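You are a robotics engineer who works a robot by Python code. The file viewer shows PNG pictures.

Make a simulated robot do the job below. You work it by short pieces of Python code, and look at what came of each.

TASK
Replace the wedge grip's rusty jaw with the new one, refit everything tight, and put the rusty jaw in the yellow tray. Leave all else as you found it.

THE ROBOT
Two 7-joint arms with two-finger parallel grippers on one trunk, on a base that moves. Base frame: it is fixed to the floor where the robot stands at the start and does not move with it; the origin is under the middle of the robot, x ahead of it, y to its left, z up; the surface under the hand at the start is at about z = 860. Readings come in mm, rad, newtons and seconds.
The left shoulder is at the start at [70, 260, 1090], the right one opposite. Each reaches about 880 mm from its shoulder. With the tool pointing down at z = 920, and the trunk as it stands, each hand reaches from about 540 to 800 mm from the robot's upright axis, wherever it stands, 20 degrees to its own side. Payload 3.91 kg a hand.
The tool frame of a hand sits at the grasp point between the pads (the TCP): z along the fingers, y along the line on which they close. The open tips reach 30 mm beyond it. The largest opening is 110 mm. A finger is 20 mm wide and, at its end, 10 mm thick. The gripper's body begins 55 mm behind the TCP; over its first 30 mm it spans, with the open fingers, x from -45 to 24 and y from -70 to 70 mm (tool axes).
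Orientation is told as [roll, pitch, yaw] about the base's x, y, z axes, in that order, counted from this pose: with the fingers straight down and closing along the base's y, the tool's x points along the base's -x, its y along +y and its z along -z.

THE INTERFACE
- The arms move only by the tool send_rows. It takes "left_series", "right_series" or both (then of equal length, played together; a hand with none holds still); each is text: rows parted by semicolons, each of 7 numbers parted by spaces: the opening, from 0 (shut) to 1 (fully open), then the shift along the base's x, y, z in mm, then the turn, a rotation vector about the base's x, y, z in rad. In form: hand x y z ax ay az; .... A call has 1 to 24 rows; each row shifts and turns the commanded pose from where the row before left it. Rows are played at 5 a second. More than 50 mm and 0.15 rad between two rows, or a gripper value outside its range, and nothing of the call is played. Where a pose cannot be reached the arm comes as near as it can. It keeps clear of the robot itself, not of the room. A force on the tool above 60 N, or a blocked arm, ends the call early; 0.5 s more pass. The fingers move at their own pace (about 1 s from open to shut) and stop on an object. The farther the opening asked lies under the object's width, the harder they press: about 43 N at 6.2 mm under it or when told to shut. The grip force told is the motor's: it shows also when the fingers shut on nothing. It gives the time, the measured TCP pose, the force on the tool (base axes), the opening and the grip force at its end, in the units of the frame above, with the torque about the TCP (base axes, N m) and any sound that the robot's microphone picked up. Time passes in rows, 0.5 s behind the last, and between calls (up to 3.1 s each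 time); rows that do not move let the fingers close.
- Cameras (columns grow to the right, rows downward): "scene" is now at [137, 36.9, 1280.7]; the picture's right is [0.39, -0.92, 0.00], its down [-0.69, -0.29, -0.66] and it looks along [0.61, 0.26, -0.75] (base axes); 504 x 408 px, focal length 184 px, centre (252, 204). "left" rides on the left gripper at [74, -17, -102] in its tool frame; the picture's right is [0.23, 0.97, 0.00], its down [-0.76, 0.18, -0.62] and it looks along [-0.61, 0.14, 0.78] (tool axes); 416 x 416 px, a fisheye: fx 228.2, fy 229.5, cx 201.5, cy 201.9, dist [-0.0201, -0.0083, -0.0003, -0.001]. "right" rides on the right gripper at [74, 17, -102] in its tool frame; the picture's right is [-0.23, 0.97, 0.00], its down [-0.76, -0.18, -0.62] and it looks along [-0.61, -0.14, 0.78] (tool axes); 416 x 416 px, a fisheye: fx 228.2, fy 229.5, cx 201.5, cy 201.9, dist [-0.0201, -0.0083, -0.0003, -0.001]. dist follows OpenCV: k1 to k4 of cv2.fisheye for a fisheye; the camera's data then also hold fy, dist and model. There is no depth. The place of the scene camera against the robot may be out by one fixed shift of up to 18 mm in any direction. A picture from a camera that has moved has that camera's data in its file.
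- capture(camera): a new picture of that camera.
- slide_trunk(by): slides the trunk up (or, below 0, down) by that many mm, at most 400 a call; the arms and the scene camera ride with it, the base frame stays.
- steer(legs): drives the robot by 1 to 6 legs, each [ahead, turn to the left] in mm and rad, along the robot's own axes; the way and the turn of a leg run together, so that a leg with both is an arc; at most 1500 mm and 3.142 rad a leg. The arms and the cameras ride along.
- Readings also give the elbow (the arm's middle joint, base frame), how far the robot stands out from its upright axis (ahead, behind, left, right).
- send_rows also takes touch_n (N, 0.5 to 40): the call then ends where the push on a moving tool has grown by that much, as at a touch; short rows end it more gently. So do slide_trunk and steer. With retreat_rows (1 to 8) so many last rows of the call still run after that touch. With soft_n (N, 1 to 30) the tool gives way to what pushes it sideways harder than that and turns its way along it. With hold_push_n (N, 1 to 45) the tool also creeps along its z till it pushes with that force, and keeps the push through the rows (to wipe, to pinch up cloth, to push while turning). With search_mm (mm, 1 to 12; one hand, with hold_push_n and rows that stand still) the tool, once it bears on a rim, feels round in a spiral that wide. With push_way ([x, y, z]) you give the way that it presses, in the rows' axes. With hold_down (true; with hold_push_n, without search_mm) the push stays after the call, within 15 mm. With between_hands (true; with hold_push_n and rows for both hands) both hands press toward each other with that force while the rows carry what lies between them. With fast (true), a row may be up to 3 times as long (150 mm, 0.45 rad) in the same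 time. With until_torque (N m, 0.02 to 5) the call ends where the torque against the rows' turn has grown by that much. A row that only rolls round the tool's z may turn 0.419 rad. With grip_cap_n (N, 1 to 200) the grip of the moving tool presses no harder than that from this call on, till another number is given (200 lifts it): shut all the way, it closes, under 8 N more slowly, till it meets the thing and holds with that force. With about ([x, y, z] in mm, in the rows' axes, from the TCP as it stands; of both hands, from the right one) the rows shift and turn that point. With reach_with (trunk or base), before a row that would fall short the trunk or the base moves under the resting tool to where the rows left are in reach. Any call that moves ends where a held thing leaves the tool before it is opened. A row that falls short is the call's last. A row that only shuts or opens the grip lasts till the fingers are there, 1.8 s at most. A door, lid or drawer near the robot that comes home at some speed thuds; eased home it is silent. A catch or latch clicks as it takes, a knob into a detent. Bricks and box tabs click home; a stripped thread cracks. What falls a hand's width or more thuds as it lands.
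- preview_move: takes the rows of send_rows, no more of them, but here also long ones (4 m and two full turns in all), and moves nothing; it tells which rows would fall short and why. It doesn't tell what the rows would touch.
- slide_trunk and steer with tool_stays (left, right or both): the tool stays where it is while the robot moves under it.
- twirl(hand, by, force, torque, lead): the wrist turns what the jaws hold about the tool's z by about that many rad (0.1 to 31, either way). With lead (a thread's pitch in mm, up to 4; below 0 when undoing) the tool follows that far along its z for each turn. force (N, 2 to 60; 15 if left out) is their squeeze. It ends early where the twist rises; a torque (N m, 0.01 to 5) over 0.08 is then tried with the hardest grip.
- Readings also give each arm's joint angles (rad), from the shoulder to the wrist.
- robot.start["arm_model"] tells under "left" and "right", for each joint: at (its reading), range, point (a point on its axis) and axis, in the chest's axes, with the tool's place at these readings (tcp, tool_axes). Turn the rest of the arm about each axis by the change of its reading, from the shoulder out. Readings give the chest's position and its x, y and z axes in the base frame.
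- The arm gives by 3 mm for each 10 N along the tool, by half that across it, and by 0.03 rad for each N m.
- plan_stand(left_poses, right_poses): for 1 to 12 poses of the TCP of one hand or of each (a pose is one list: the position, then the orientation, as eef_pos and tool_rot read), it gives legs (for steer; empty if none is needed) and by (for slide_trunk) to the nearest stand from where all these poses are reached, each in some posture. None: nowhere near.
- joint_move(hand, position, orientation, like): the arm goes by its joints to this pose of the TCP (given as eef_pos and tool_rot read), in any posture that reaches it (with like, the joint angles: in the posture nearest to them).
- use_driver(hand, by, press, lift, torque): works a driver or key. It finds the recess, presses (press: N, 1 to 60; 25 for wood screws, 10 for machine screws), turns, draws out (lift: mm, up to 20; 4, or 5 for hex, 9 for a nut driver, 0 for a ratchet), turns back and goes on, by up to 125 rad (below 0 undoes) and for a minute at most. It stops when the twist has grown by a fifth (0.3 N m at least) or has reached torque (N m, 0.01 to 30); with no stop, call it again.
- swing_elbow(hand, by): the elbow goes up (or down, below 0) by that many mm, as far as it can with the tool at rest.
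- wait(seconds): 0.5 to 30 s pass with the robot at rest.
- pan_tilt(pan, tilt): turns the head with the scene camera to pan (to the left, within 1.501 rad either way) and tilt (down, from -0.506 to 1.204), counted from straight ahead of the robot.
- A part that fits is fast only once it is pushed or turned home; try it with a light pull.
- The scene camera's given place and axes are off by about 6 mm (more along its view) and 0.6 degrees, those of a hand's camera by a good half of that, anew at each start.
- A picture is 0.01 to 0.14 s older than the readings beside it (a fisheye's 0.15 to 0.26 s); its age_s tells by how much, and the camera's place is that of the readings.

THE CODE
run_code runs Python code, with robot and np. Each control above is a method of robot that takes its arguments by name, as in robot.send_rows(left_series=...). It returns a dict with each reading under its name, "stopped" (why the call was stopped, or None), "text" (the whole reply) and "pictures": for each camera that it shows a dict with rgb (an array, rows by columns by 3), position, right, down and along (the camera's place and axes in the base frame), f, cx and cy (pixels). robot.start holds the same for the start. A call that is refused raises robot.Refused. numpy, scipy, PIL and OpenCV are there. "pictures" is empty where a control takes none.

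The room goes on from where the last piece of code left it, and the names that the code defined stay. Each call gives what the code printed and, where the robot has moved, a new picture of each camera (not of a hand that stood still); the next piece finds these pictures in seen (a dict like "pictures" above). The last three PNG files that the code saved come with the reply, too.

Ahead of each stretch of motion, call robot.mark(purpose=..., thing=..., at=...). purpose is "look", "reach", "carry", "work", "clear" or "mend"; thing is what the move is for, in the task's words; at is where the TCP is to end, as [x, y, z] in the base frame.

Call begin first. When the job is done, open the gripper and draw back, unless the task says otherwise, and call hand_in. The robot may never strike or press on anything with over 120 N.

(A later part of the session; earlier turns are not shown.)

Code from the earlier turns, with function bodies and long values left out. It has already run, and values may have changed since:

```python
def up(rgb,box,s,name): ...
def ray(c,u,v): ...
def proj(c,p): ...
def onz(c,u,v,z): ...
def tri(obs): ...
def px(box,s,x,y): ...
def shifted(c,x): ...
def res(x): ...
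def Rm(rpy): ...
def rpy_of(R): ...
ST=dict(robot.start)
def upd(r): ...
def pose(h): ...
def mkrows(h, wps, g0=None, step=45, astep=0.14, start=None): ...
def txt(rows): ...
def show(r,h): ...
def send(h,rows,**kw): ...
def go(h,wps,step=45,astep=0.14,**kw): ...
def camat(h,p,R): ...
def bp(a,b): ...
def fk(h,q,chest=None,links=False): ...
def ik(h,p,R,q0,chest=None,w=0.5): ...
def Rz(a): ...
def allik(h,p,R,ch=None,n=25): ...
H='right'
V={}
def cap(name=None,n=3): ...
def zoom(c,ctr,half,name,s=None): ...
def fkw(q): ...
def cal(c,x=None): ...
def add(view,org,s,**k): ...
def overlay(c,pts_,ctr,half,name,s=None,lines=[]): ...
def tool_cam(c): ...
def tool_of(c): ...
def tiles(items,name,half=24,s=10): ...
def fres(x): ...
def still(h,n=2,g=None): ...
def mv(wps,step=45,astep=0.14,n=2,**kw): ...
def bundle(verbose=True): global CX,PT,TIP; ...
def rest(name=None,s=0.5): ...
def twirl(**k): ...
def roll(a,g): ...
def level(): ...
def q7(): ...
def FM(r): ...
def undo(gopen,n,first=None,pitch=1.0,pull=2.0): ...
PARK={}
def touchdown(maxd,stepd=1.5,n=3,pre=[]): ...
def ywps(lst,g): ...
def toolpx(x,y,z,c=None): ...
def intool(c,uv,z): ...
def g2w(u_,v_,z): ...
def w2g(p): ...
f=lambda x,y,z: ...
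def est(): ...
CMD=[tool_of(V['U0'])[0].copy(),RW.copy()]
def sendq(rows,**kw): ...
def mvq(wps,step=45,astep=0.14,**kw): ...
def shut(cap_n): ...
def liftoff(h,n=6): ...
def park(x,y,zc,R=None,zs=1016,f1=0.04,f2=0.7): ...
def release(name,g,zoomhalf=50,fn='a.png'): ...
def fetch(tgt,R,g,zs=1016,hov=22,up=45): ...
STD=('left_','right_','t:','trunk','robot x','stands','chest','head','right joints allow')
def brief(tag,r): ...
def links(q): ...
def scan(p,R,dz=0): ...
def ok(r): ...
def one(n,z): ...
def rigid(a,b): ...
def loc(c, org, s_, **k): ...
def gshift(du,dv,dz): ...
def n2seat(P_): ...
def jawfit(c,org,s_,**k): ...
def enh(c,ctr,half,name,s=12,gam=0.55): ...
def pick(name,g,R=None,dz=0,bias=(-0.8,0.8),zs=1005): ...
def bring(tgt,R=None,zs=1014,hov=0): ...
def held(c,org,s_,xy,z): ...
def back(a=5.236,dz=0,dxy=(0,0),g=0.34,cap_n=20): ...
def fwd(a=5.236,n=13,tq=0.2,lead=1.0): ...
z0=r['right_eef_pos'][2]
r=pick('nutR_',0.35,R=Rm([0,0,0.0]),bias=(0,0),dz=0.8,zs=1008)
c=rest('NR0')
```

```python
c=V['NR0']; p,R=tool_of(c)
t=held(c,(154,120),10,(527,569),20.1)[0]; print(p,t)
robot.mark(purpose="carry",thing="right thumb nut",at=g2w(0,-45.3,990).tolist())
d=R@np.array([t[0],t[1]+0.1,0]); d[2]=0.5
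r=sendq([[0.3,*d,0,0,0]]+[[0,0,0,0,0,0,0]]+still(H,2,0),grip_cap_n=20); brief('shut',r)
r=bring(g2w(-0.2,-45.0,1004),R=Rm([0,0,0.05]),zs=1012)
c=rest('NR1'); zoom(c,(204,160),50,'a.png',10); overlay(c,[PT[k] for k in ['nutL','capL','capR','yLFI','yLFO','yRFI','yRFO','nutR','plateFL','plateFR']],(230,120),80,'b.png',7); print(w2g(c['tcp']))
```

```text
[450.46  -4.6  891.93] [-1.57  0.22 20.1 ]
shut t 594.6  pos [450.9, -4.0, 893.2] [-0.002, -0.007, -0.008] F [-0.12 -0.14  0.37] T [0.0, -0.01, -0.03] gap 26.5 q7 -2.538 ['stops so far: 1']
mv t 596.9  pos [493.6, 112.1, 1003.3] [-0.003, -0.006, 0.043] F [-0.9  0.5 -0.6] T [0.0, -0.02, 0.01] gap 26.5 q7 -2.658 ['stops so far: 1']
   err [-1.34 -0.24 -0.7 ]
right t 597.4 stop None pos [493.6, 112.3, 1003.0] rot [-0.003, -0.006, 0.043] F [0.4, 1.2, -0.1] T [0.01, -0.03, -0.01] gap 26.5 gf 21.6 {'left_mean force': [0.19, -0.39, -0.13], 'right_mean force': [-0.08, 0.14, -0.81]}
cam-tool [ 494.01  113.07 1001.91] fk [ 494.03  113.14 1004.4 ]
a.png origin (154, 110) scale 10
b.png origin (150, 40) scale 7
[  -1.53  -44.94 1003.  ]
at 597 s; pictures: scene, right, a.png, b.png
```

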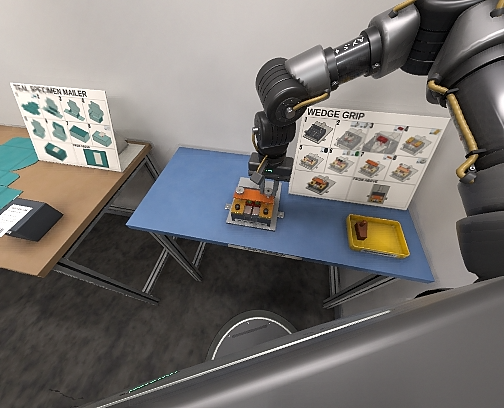

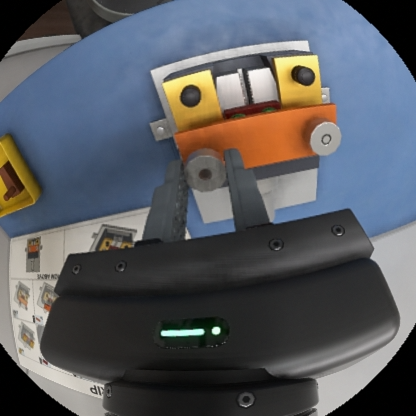

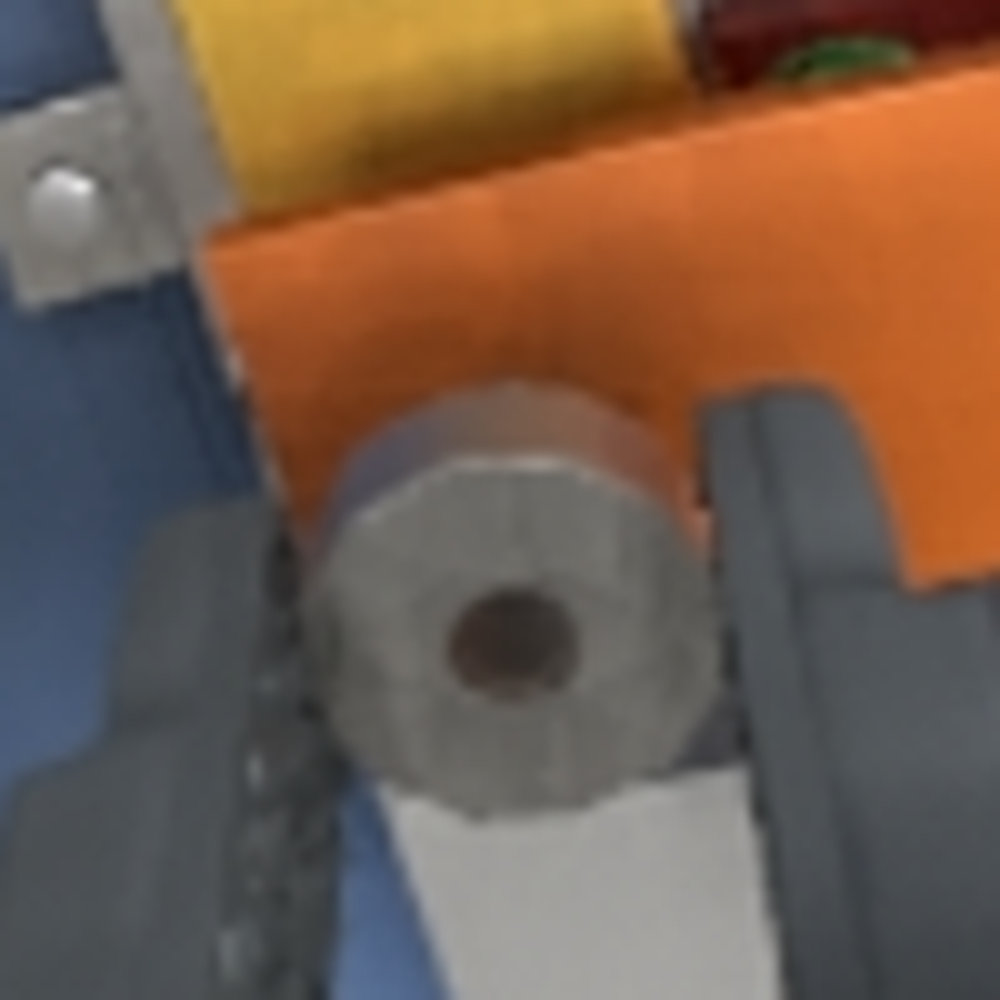

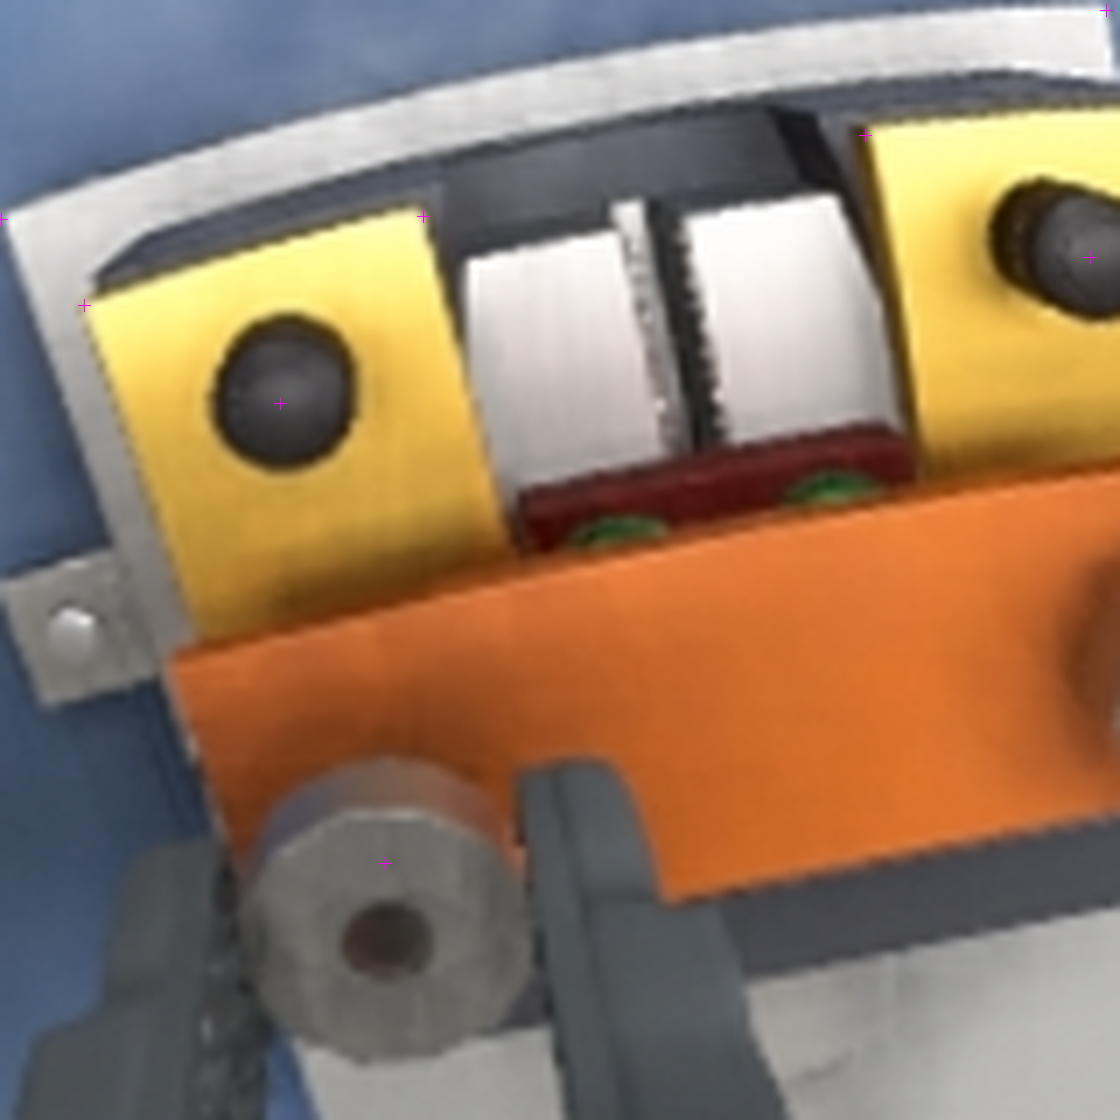

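```python
c=V['NR1']
overlay(c,[PT[k] for k in ['nutL','capL','capR','yLFI','yLFO','yRFI','yRFO','nutR','plateFL','plateFR']],(290,100),70,'a.png',8)
```

```text
a.png origin (220, 30) scale 8
at 597 s; pictures: a.png
```

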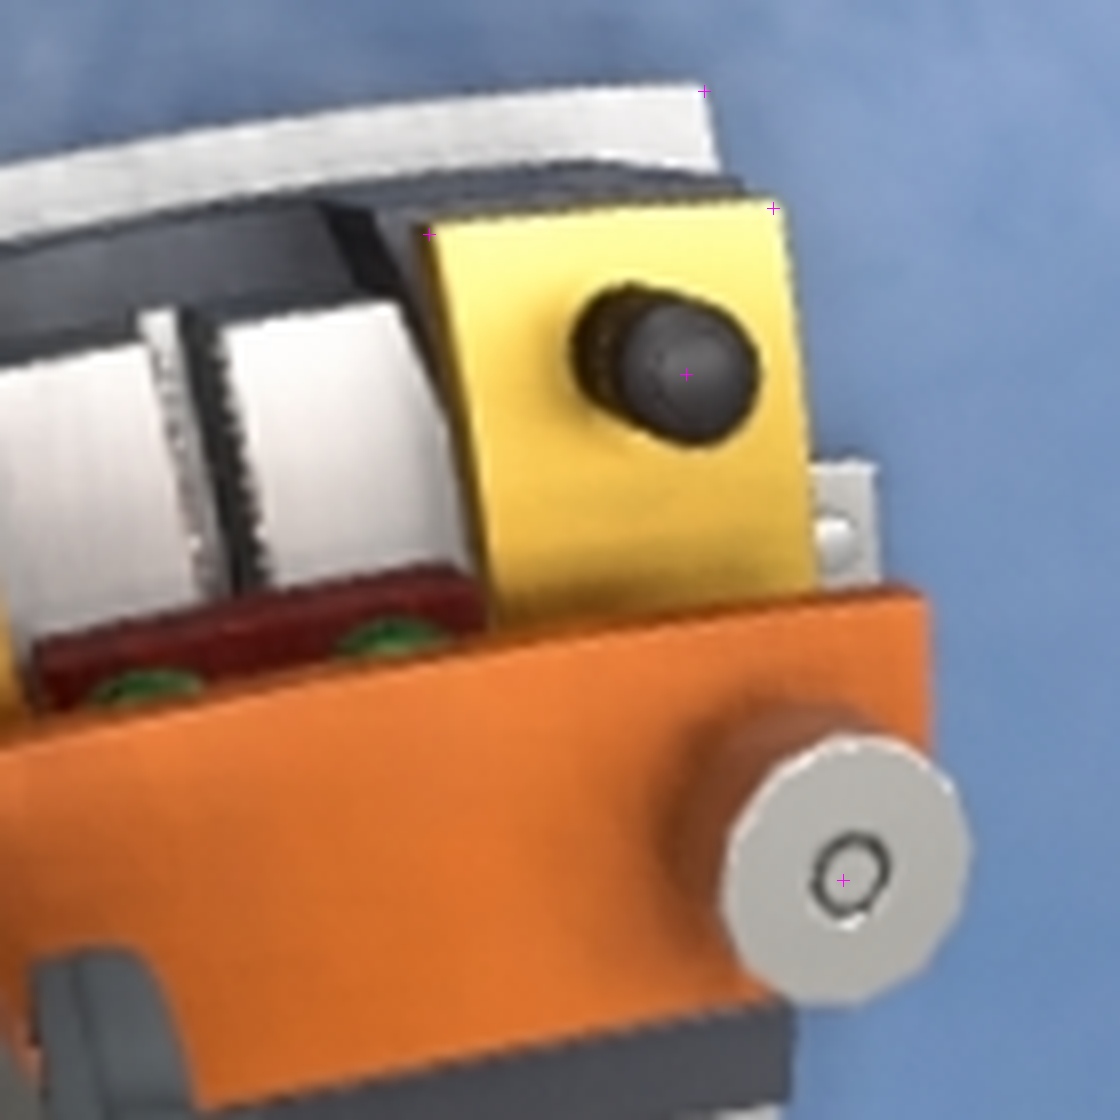

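```python
c=V['NR1']
cv=lambda x,y:(((150+x/7)-220)*8,((40+y/7)-30)*8)
p,R=loc(c,(220,30),8,nutL=(851,875),capL=(693,372),yLFO=(781,200),yLFI=(433,226),plateFL=(705,83),plateFR=cv(7,217))
for z in (20.8,21.4):
    t,gq=held(c,(154,110),10,(514,643),z); print(t,gq,'bottom',w2g(p+R@np.array([t[0],t[1],z+12])))
print(w2g(CMD[0]))
```

```text
loc [  -0.83  -45.35 1002.47] shift [ 0.57 -0.67 -0.09] yaw 0.0419 res [-0.  -0.1 -0.1 -0.5 -0.3  0.3  0.2  0.3  0.4  0.5 -0.3 -0.3]
[ 0.09 -0.25 20.8 ] [ -0.8  -45.66 981.67] bottom [ -0.72 -45.7  969.67]
[-0.26 -0.32 21.4 ] [ -0.44 -45.75 981.07] bottom [ -0.36 -45.79 969.07]
[  -0.2  -45.  1004. ]
at 597 s; pictures: none, as the robot has not moved
```

```python
d=gshift(0.0,0.4,-2.5)
r=sendq([[0,*d,0,0,0]]); brief('corr',r)
r=sendq([[0,0,0,-1.0,0,0,0]]*14,touch_n=3); brief('dn',r); print(w2g(np.array(r['right_eef_pos'])))
c=cap('NR2'); zoom(c,(204,160),50,'a.png',10)
```

```text
corr t 597.8  pos [494.4, 112.6, 1001.3] [-0.003, -0.006, 0.043] F [-0.3  0.   1.4] T [-0.02, 0.01, -0.03] gap 26.5 q7 -2.658 ['stops so far: 1']
dn t 598.8 stopped in row 3 (right hand): the force on the tool changed pos [494.4, 112.8, 1001.2] [-0.001, -0.006, 0.043] F [-0.2  0.3 -1. ] T [0.0, 0.03, 0.01] gap 26.5 q7 -2.658 ['stops so far: 1']
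[  -0.7  -44.5 1001.2]
a.png origin (154, 110) scale 10
at 599 s; pictures: scene, a.png
```

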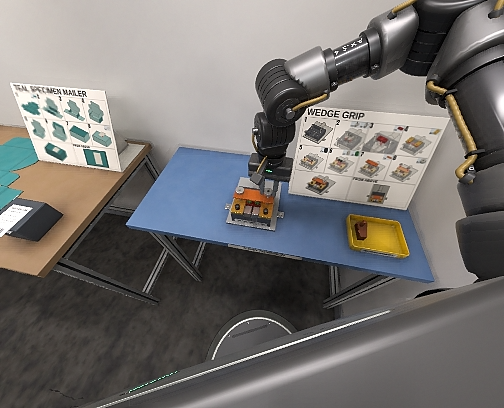

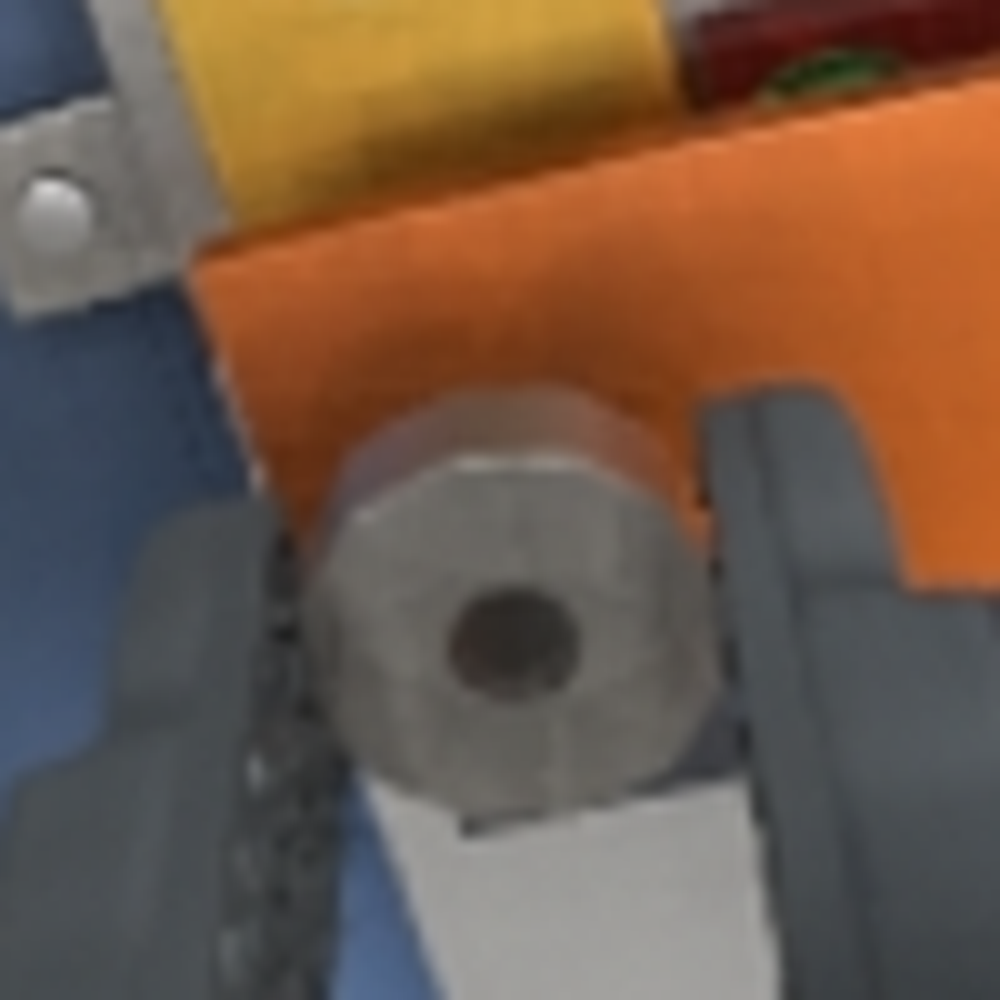

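```python
c=rest('NR2')
ks=['nutL','capL','capR','yLFI','yLFO','yRFI','yRFO','nutR','plateFL','plateFR']
overlay(c,[PT[k] for k in ks],(290,100),70,'a.png',8); overlay(c,[PT[k] for k in ks],(210,130),70,'b.png',8); print(w2g(CMD[0]))
```

```text
right t 599.3 stop None pos [494.4, 112.8, 1001.2] rot [-0.003, -0.006, 0.043] F [0.3, -0.2, 0.2] T [0.0, 0.03, 0.01] gap 26.5 gf 20.7 {'left_mean force': [0.02, -0.01, -0.18], 'right_mean force': [-0.19, 0.0, -0.15]}
cam-tool [ 495.54  112.85 1000.08] fk [ 494.16  112.92 1002.87]
a.png origin (220, 30) scale 8
b.png origin (140, 60) scale 8
[  -0.2  -44.6 1001.2]
at 599 s; pictures: scene, a.png, b.png
```

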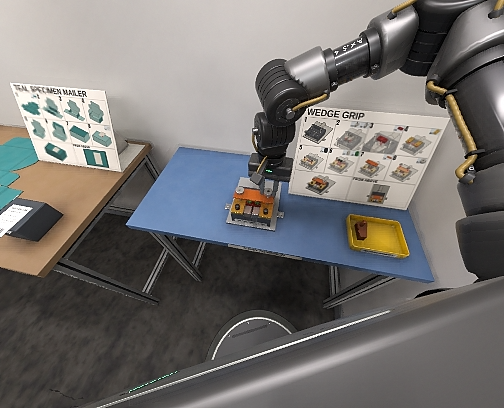

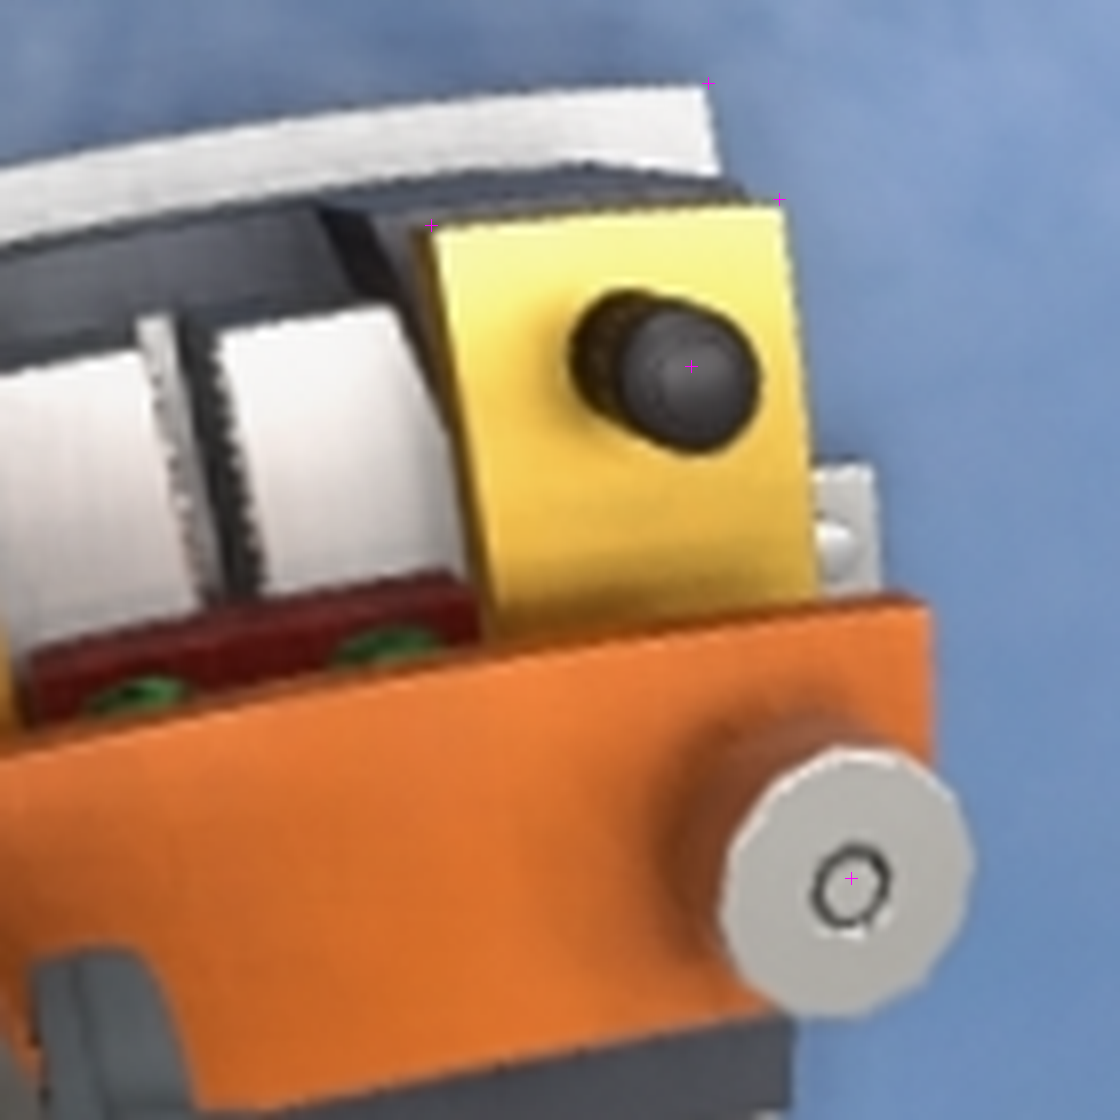

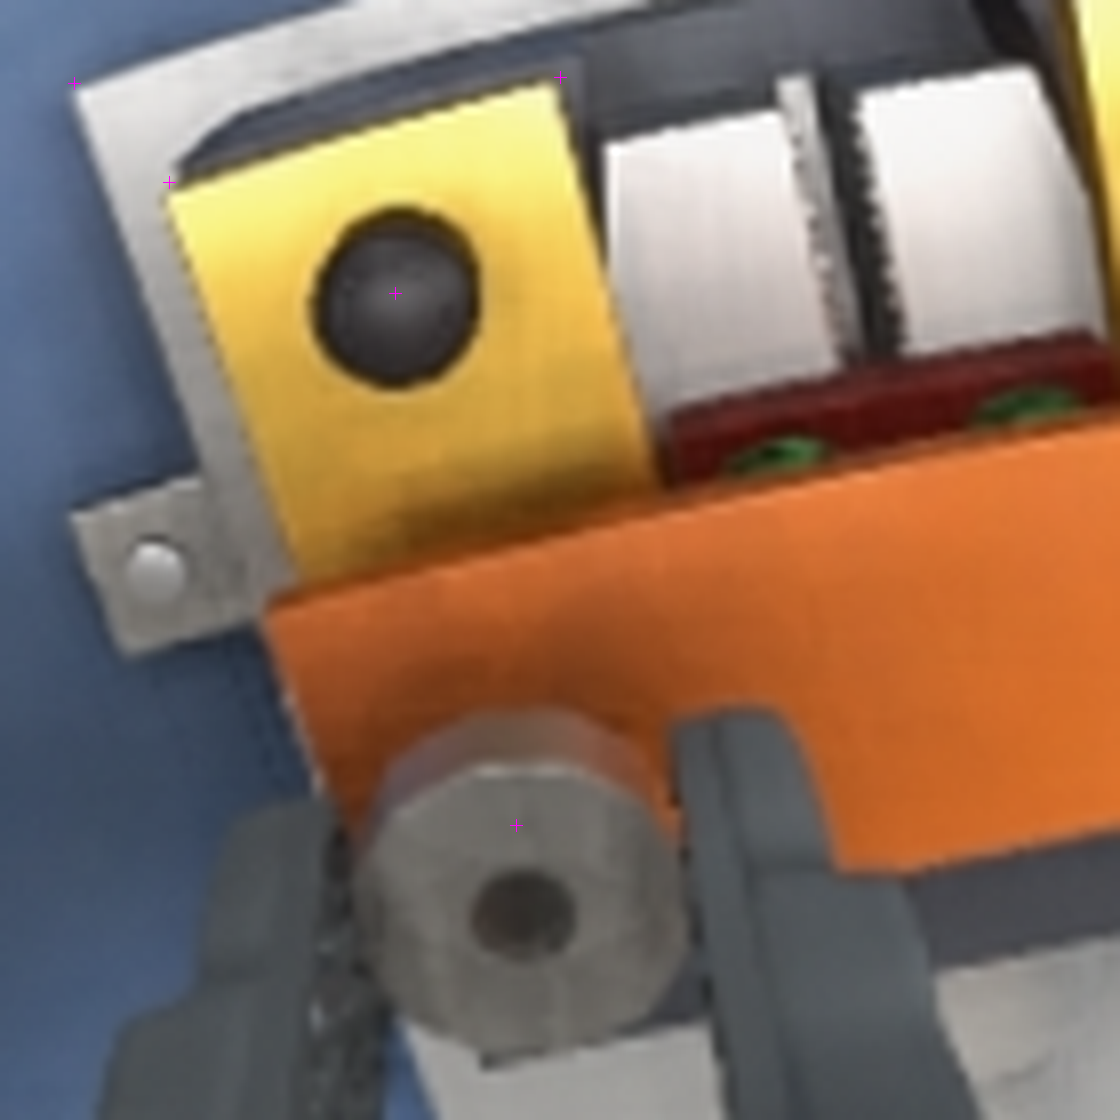

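```python
c=V['NR2']
cv=lambda x,y:(((140+x/8)-220)*8,((60+y/8)-30)*8)
p,R=loc(c,(220,30),8,nutL=(851,887),capL=(693,379),yLFO=(781,205),yLFI=(432,231),plateFL=(705,87),plateFR=cv(73,92))
for z in (20.3,21.2):
    t,gq=held(c,(140,60),8,(524,915),z); print(t,gq,'bottom',w2g(p+R@np.array([t[0],t[1],z+12])))
# the bar's near corners against the first views, and the stud in the earlier picture
for k,org,s_,xy,z in [('NL1',(70,50),7,(201,961),965.3),('NR2',(140,60),8,(266,617),952.3),('NL1',(70,50),7,(59,797),952.3)]:
    o,d=ray(cal(V[k]),*px(org,s_,*xy)); print(k,w2g(o+d*(z-o[2])/d[2]))
for k in 'KLM':
    c=V[k]; print(k,w2g(tool_of(c)[0]))
```

```text
loc [  -1.07  -44.34 1000.44] shift [-0.83  0.11 -0.32] yaw 0.0425 res [-0.   0.  -0.2 -0.6 -0.2  0.2 -0.1  0.2  0.4  0.2  0.2 -0.2]
[ 0.32 -0.14 20.3 ] [ -1.24 -44.52 980.14] bottom [ -1.16 -44.55 968.14]
[-0.21 -0.25 21.2 ] [ -0.71 -44.65 979.24] bottom [ -0.62 -44.69 967.24]
NL1 [ -0.31 -45.01 965.3 ]
NR2 [-20.92 -62.88 952.3 ]
NL1 [-21.13 -61.9  952.3 ]
K [ -0.19 -43.61 999.28]
L [  0.59 -44.89 985.37]
M [  0.   -45.65 989.  ]
at 599 s; pictures: none, as the robot has not moved
```

```python
d=gshift(0.6,-0.7,0)
r=sendq([[0,*d,0,0,0]]); brief('corr',r)
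r=sendq([[0,0,0,-1.0,0,0,0]]*12,touch_n=3.5); brief('dn',r); print(w2g(np.array(r['right_eef_pos'])))
c=cap('NR3'); zoom(c,(204,160),50,'a.png',10)
```

```text
corr t 599.6  pos [495.8, 113.3, 1000.5] [-0.003, -0.006, 0.043] F [0.2 0.  0.1] T [0.01, 0.0, 0.03] gap 26.5 q7 -2.662 ['stops so far: 1']
dn t 601.0 stopped in row 4 (right hand): the force on the tool changed pos [494.8, 111.9, 1000.2] [-0.003, -0.006, 0.043] F [-0.4 -1.1 -0.5] T [0.01, -0.02, -0.04] gap 26.5 q7 -2.662 ['stops so far: 1']
[  -0.37  -45.43 1000.2 ]
a.png origin (154, 110) scale 10
at 601 s; pictures: scene, a.png
```

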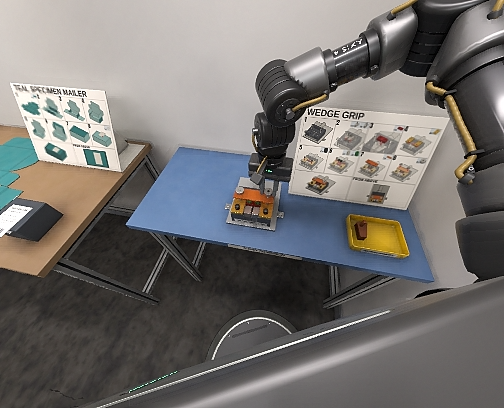

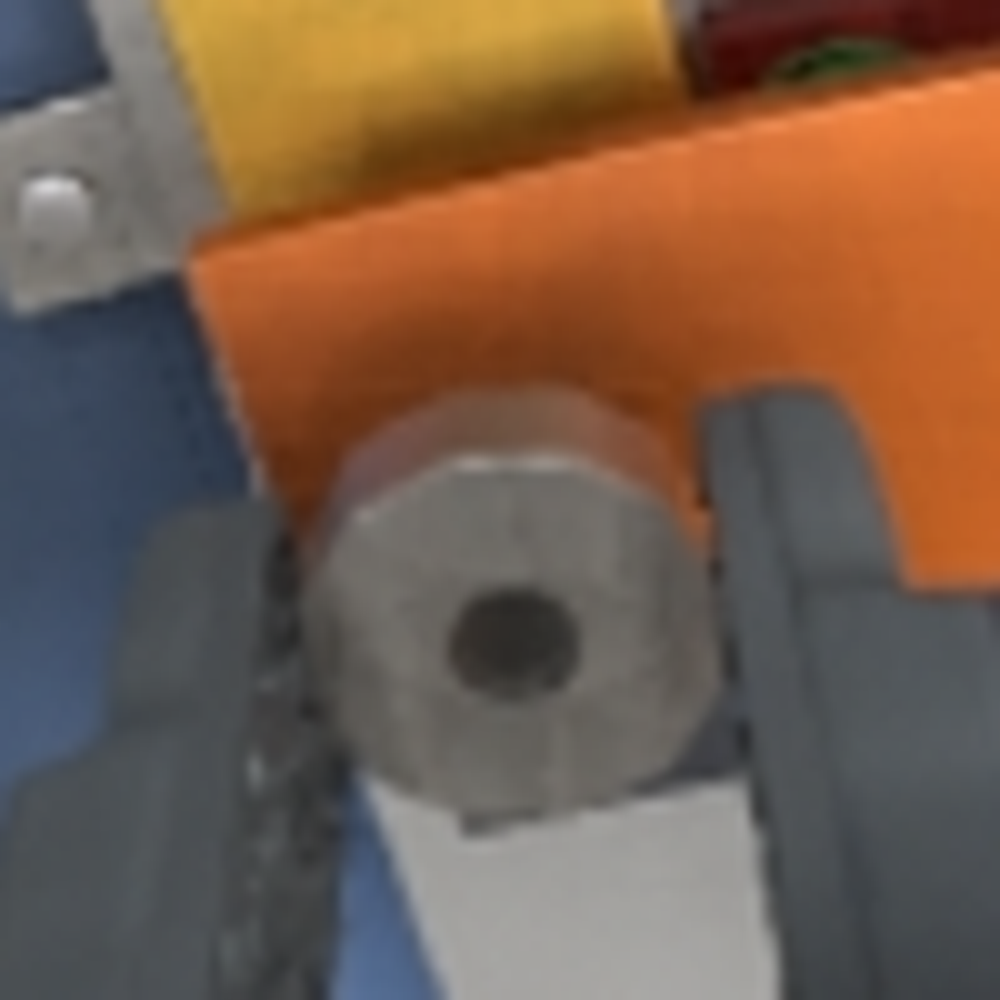

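```python
r=sendq(still(H,3,0),hold_push_n=4,search_mm=2); brief('search',r); print(r['stopped']); print(w2g(np.array(r['right_eef_pos'])))
c=cap('NR4'); zoom(c,(204,160),50,'a.png',10)
```

```text
search t 619.4  pos [493.7, 111.8, 990.0] [-0.005, -0.003, 0.027] F [-0.41 -0.28  2.88] T [0.0, 0.11, 0.03] gap 25.3 q7 -2.648 ['the right tool went since the first touch: [-1.4, -0.1, -0.6]', 'stops so far: 1']
None
[ -1.47 -45.44 990.  ]
a.png origin (154, 110) scale 10
at 619 s; pictures: scene, right, a.png
```

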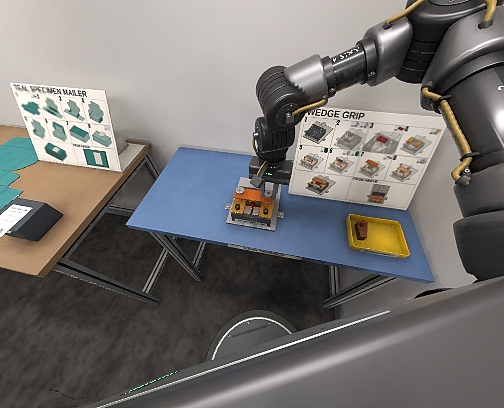

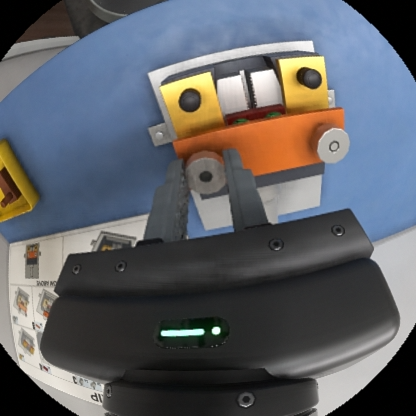

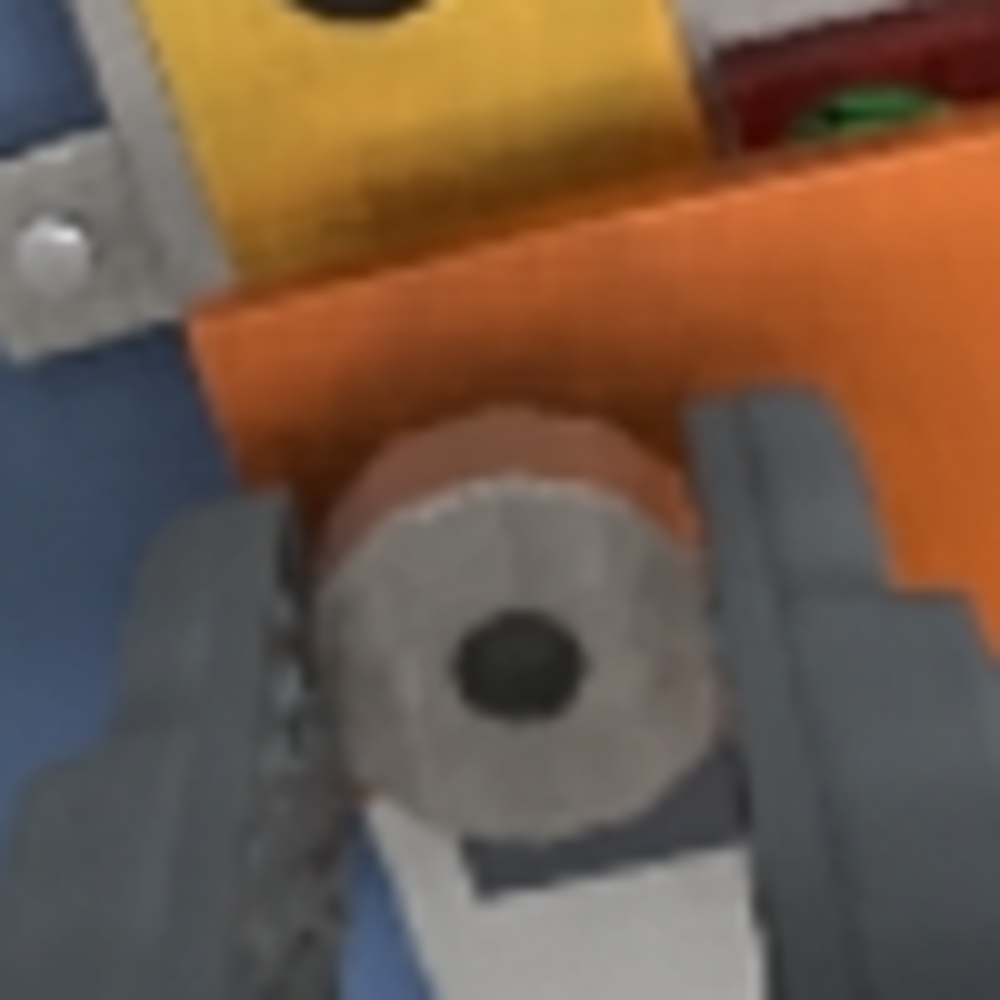

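```python
robot.mark(purpose="work",thing="right thumb nut",at=g2w(0,-45.3,987).tolist())
r=sendq(roll(5.236,0),hold_push_n=3,until_torque=0.25,about=[1.3,0.1,0]); brief('turn',r); print(w2g(np.array(r['right_eef_pos'])))
c=cap('NR5'); zoom(c,(204,160),50,'a.png',10)
```

```text
turn t 622.7  pos [494.6, 109.8, 990.1] [0.001, -0.008, 1.084] F [-3.5 -1.3  2.3] T [0.01, -0.01, 0.01] gap 25.3 q7 2.513 ['stops so far: 1']
[ -0.72 -47.5  990.1 ]
a.png origin (154, 110) scale 10
at 623 s; pictures: scene, right, a.png
```

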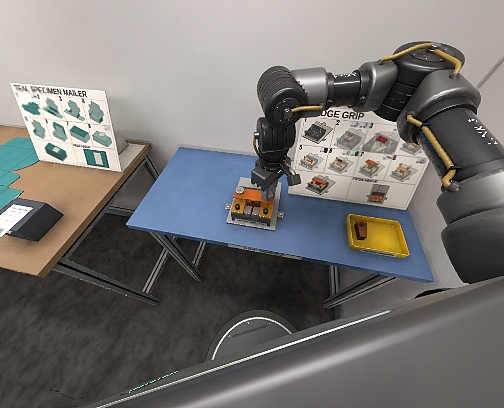

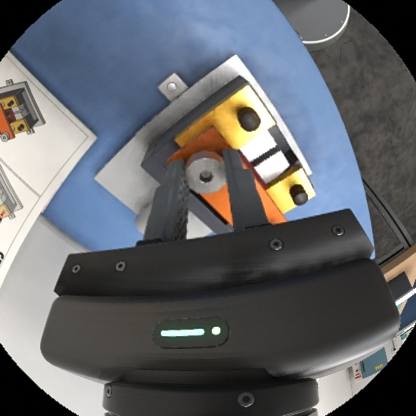

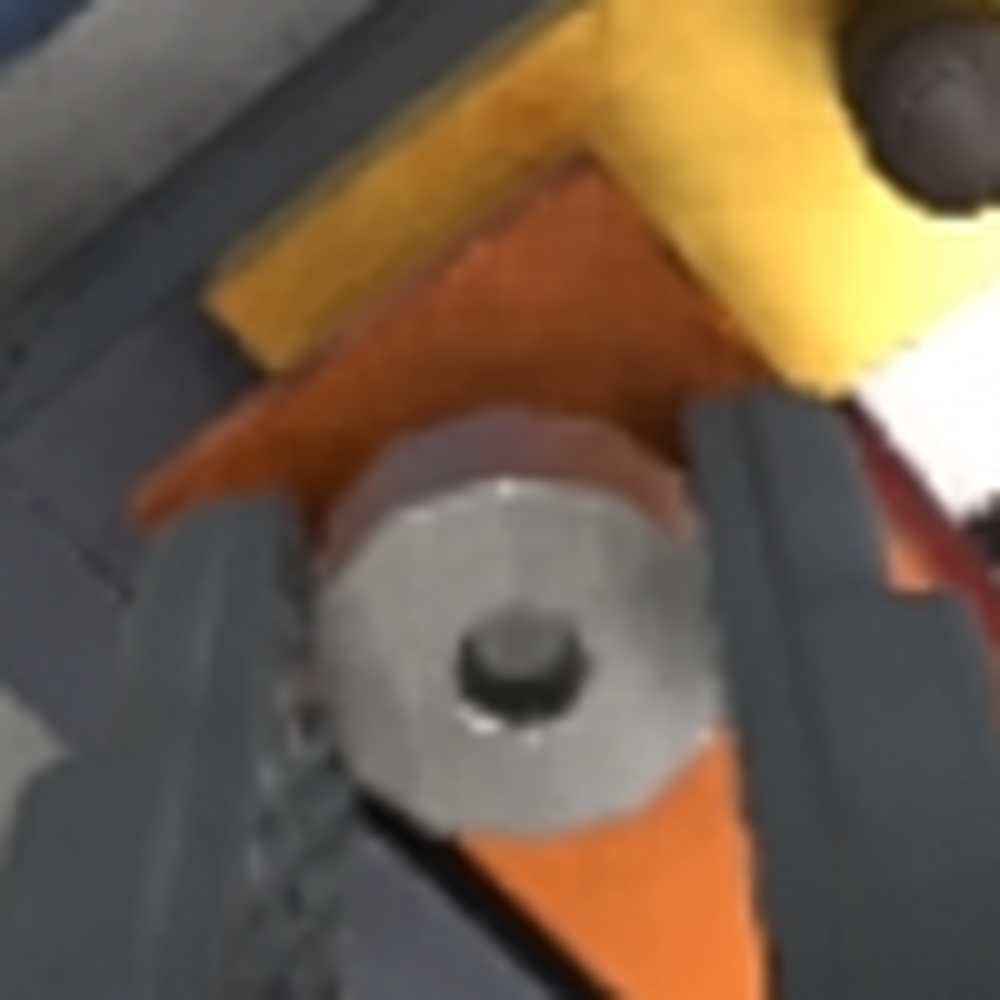

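```python
r=back(dz=0.6,dxy=(0.0,1.7)); print(w2g(np.array(r['right_eef_pos']))); r=fwd()
if not r['stopped']:
    r=back(); r=fwd()
c=cap('NR6'); zoom(c,(204,160),50,'a.png',10)
```

```text
back t 627.3  pos [496.2, 111.9, 988.9] [0.0, -0.007, 0.035] F [ 0.5 -1.9  0.8] T [0.02, 0.0, -0.02] gap 27.1 q7 -2.615 ['stops so far: 1']
[  1.03 -45.53 988.9 ]
fwd t 630.4  pos [496.0, 112.6, 988.2] [0.0, -0.004, 1.084] F [-1.7 -0.2  0.2] T [-0.08, 0.01, 0.01] gap 26.4 q7 2.552 ['stops so far: 1']
     [  0.88 -44.82 988.2 ] 20.5
back t 635.0  pos [495.6, 112.2, 987.8] [-0.003, -0.003, 0.036] F [ 0.4 -2.7  0.8] T [0.08, 0.03, -0.03] gap 26.8 q7 -2.627 ['stops so far: 1']
fwd t 638.1  pos [493.2, 108.8, 986.7] [0.001, -0.001, 1.082] F [-3.1 -5.3  1.1] T [-0.25, 0.1, 0.05] gap 25.3 q7 2.552 ['stops so far: 1']
     [ -2.2 -48.4 986.7] 20.9
a.png origin (154, 110) scale 10
at 638 s; pictures: scene, a.png
```

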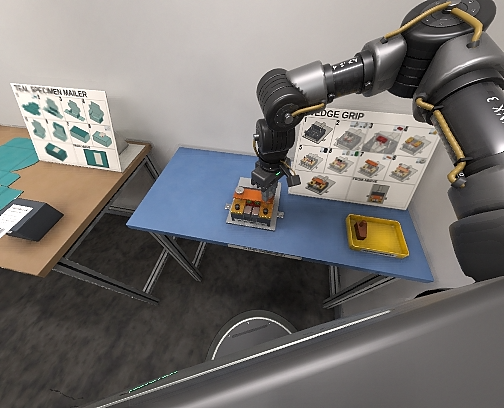

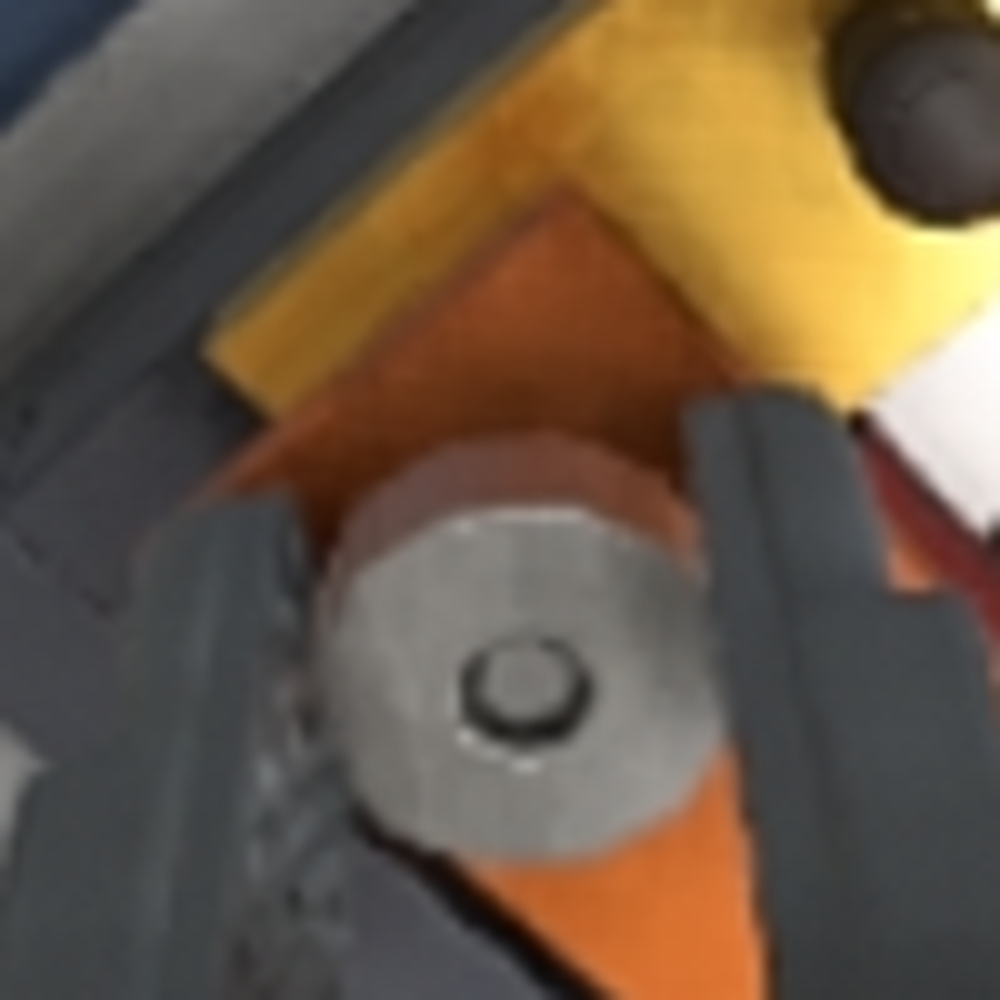

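```python
r=back(dz=0.8); print(w2g(np.array(r['right_eef_pos']))); r=fwd(n=18,tq=0.15)
print(r['stopped'])
c=cap('NR7'); zoom(c,(204,160),50,'a.png',10)
```

```text
back t 643.5  pos [496.6, 111.9, 987.1] [0.002, -0.007, 0.04] F [ 0.9 -2.4  0.9] T [0.05, 0.02, 0.04] gap 27.0 q7 -2.627 ['stops so far: 1']
[  1.43 -45.56 987.1 ]
fwd t 647.6  pos [495.0, 114.2, 986.4] [0.004, -0.007, 1.082] F [-3.4 -0.6  1.3] T [0.07, 0.01, -0.01] gap 26.8 q7 2.552 ['stops so far: 1']
     [  0.   -43.15 986.4 ] 20.5
None
a.png origin (154, 110) scale 10
at 648 s; pictures: scene, a.png
```

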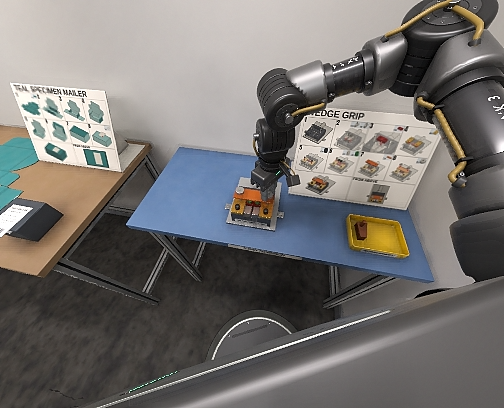

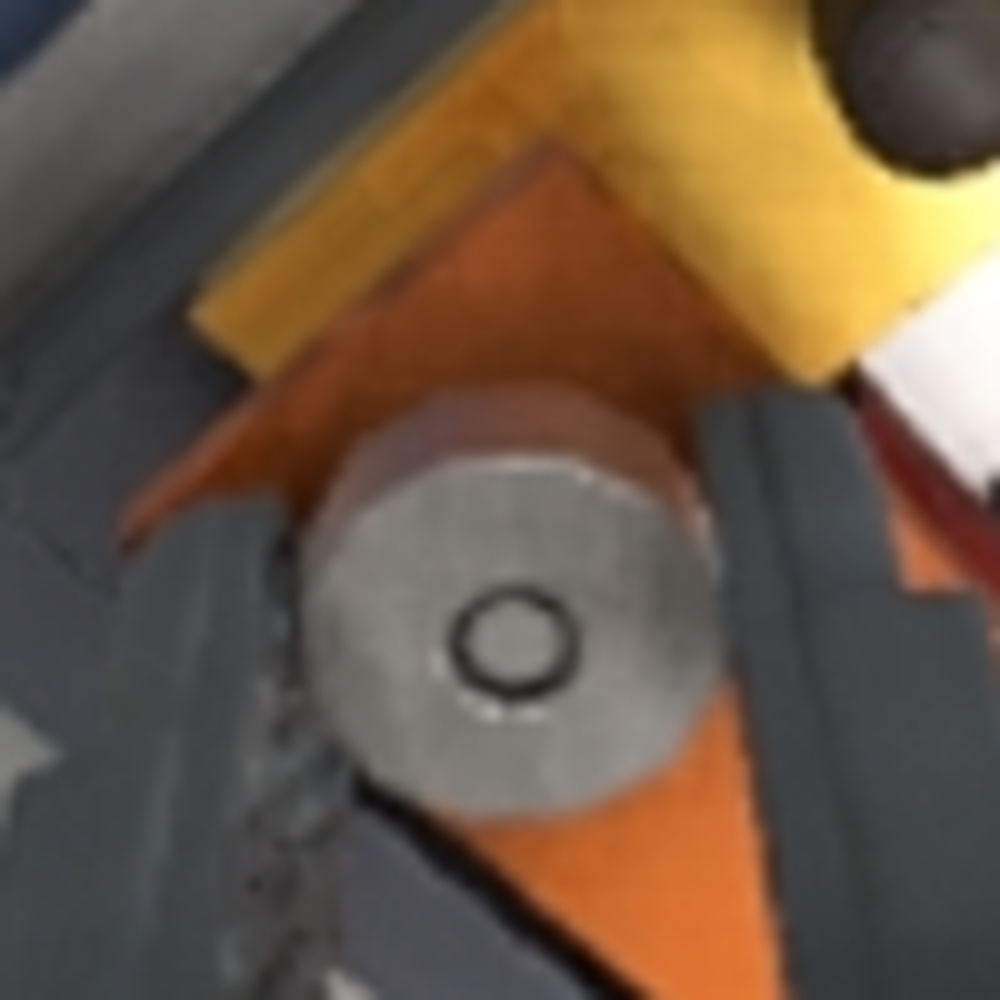

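```python
r=back(dz=0.4,dxy=(-0.9,-0.5)); print(w2g(np.array(r['right_eef_pos']))); r=fwd(n=24,tq=0.15)
print(r['stopped'])
c=cap('NR8'); zoom(c,(204,160),50,'a.png',10)
```

```text
back t 652.2  pos [494.7, 111.5, 987.1] [0.004, -0.006, 0.038] F [-0.2 -0.6 -0.1] T [-0.01, -0.04, -0.01] gap 26.8 q7 -2.627 ['stops so far: 1']
[ -0.5  -45.82 987.1 ]
fwd t 657.5 stopped in row 22 (right hand): the torque grew by the amoun pos [495.3, 114.0, 986.6] [0.002, -0.004, 1.625] F [-0.7 -0.7 -0.6] T [-0.09, -0.02, -0.05] gap 25.4 q7 2.009 ['stops so far: 1']
     [  0.29 -43.37 986.6 ] 19.9
stopped in row 22 (right hand): the torque grew by the amount asked; the commanded pose is now the measured one
a.png origin (154, 110) scale 10
at 657 s; pictures: scene, right, a.png
```

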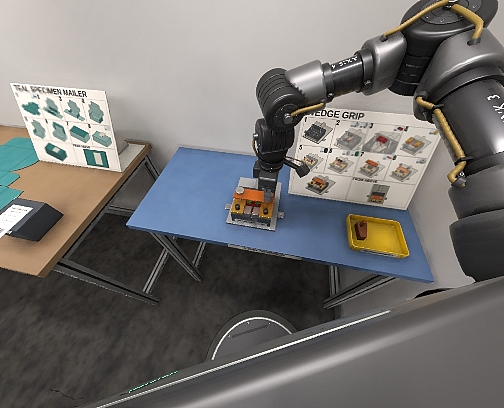

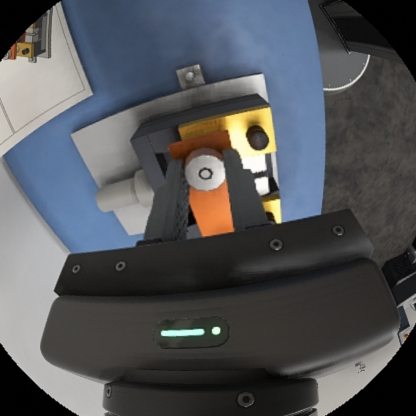

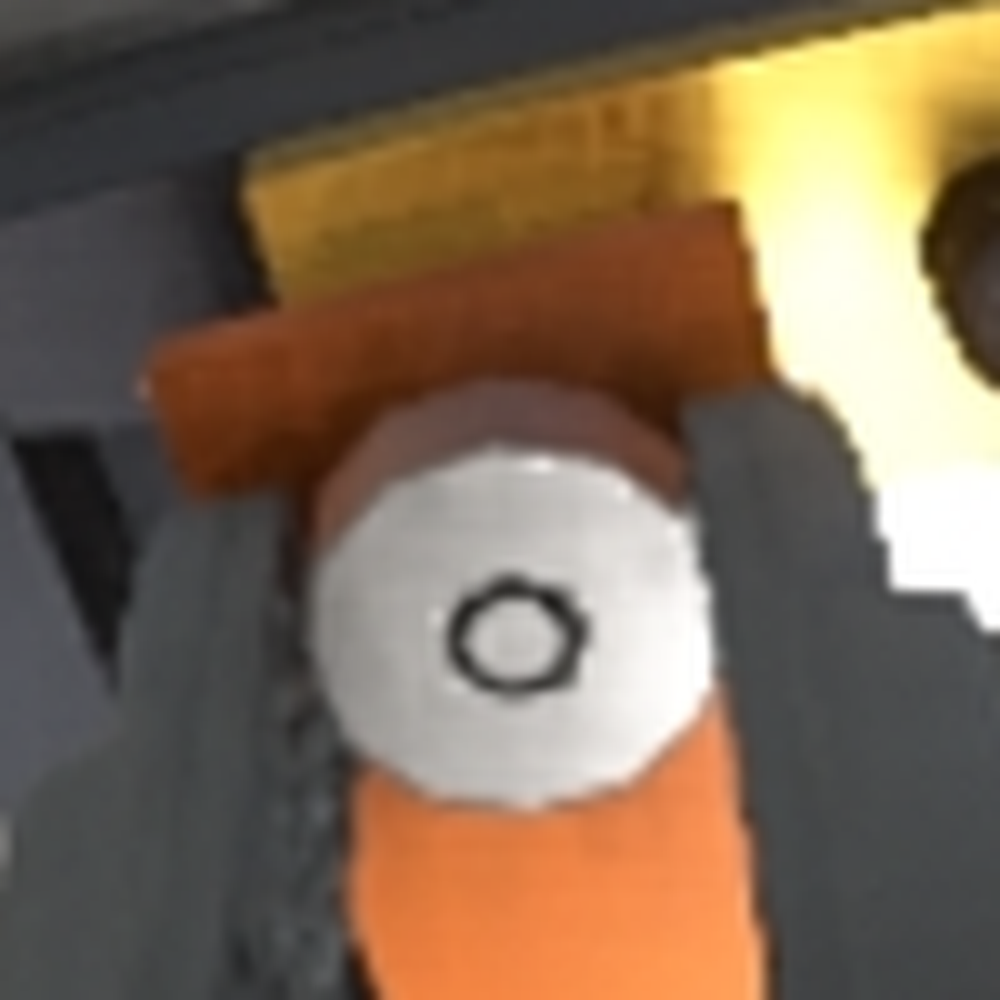

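```python
T=0
for i in range(10):
    a=0.06 if T<0.2 else 0.035
    r=sendq([[0,0,0,0,0,0,-a]]); T=r['right_wrist_torque'][2]
    print(i,r['right_tool_rot'][2],T,r['right_finger_gap'],r['right_grip_force'],r['right_wrist_force'],[l for l in r['text'].split('\n') if l and not l.startswith(STD)])
    if T>0.30 : break
c=cap('NR9'); zoom(c,(204,160),50,'a.png',10)
```

```text
0 1.573 0.21 25.4 20.2 [3.1, 0.2, 1.3] ['stops so far: 1']
1 1.54 0.23 25.4 20.3 [3.8, 0.6, 0.9] ['stops so far: 1']
2 1.508 0.26 25.4 20.5 [3.2, 0.1, -0.7] ['stops so far: 1']
3 1.471 0.31 25.4 20.1 [3.0, 1.3, 0.1] ['stops so far: 1']
a.png origin (154, 110) scale 10
at 660 s; pictures: scene, right, a.png
```

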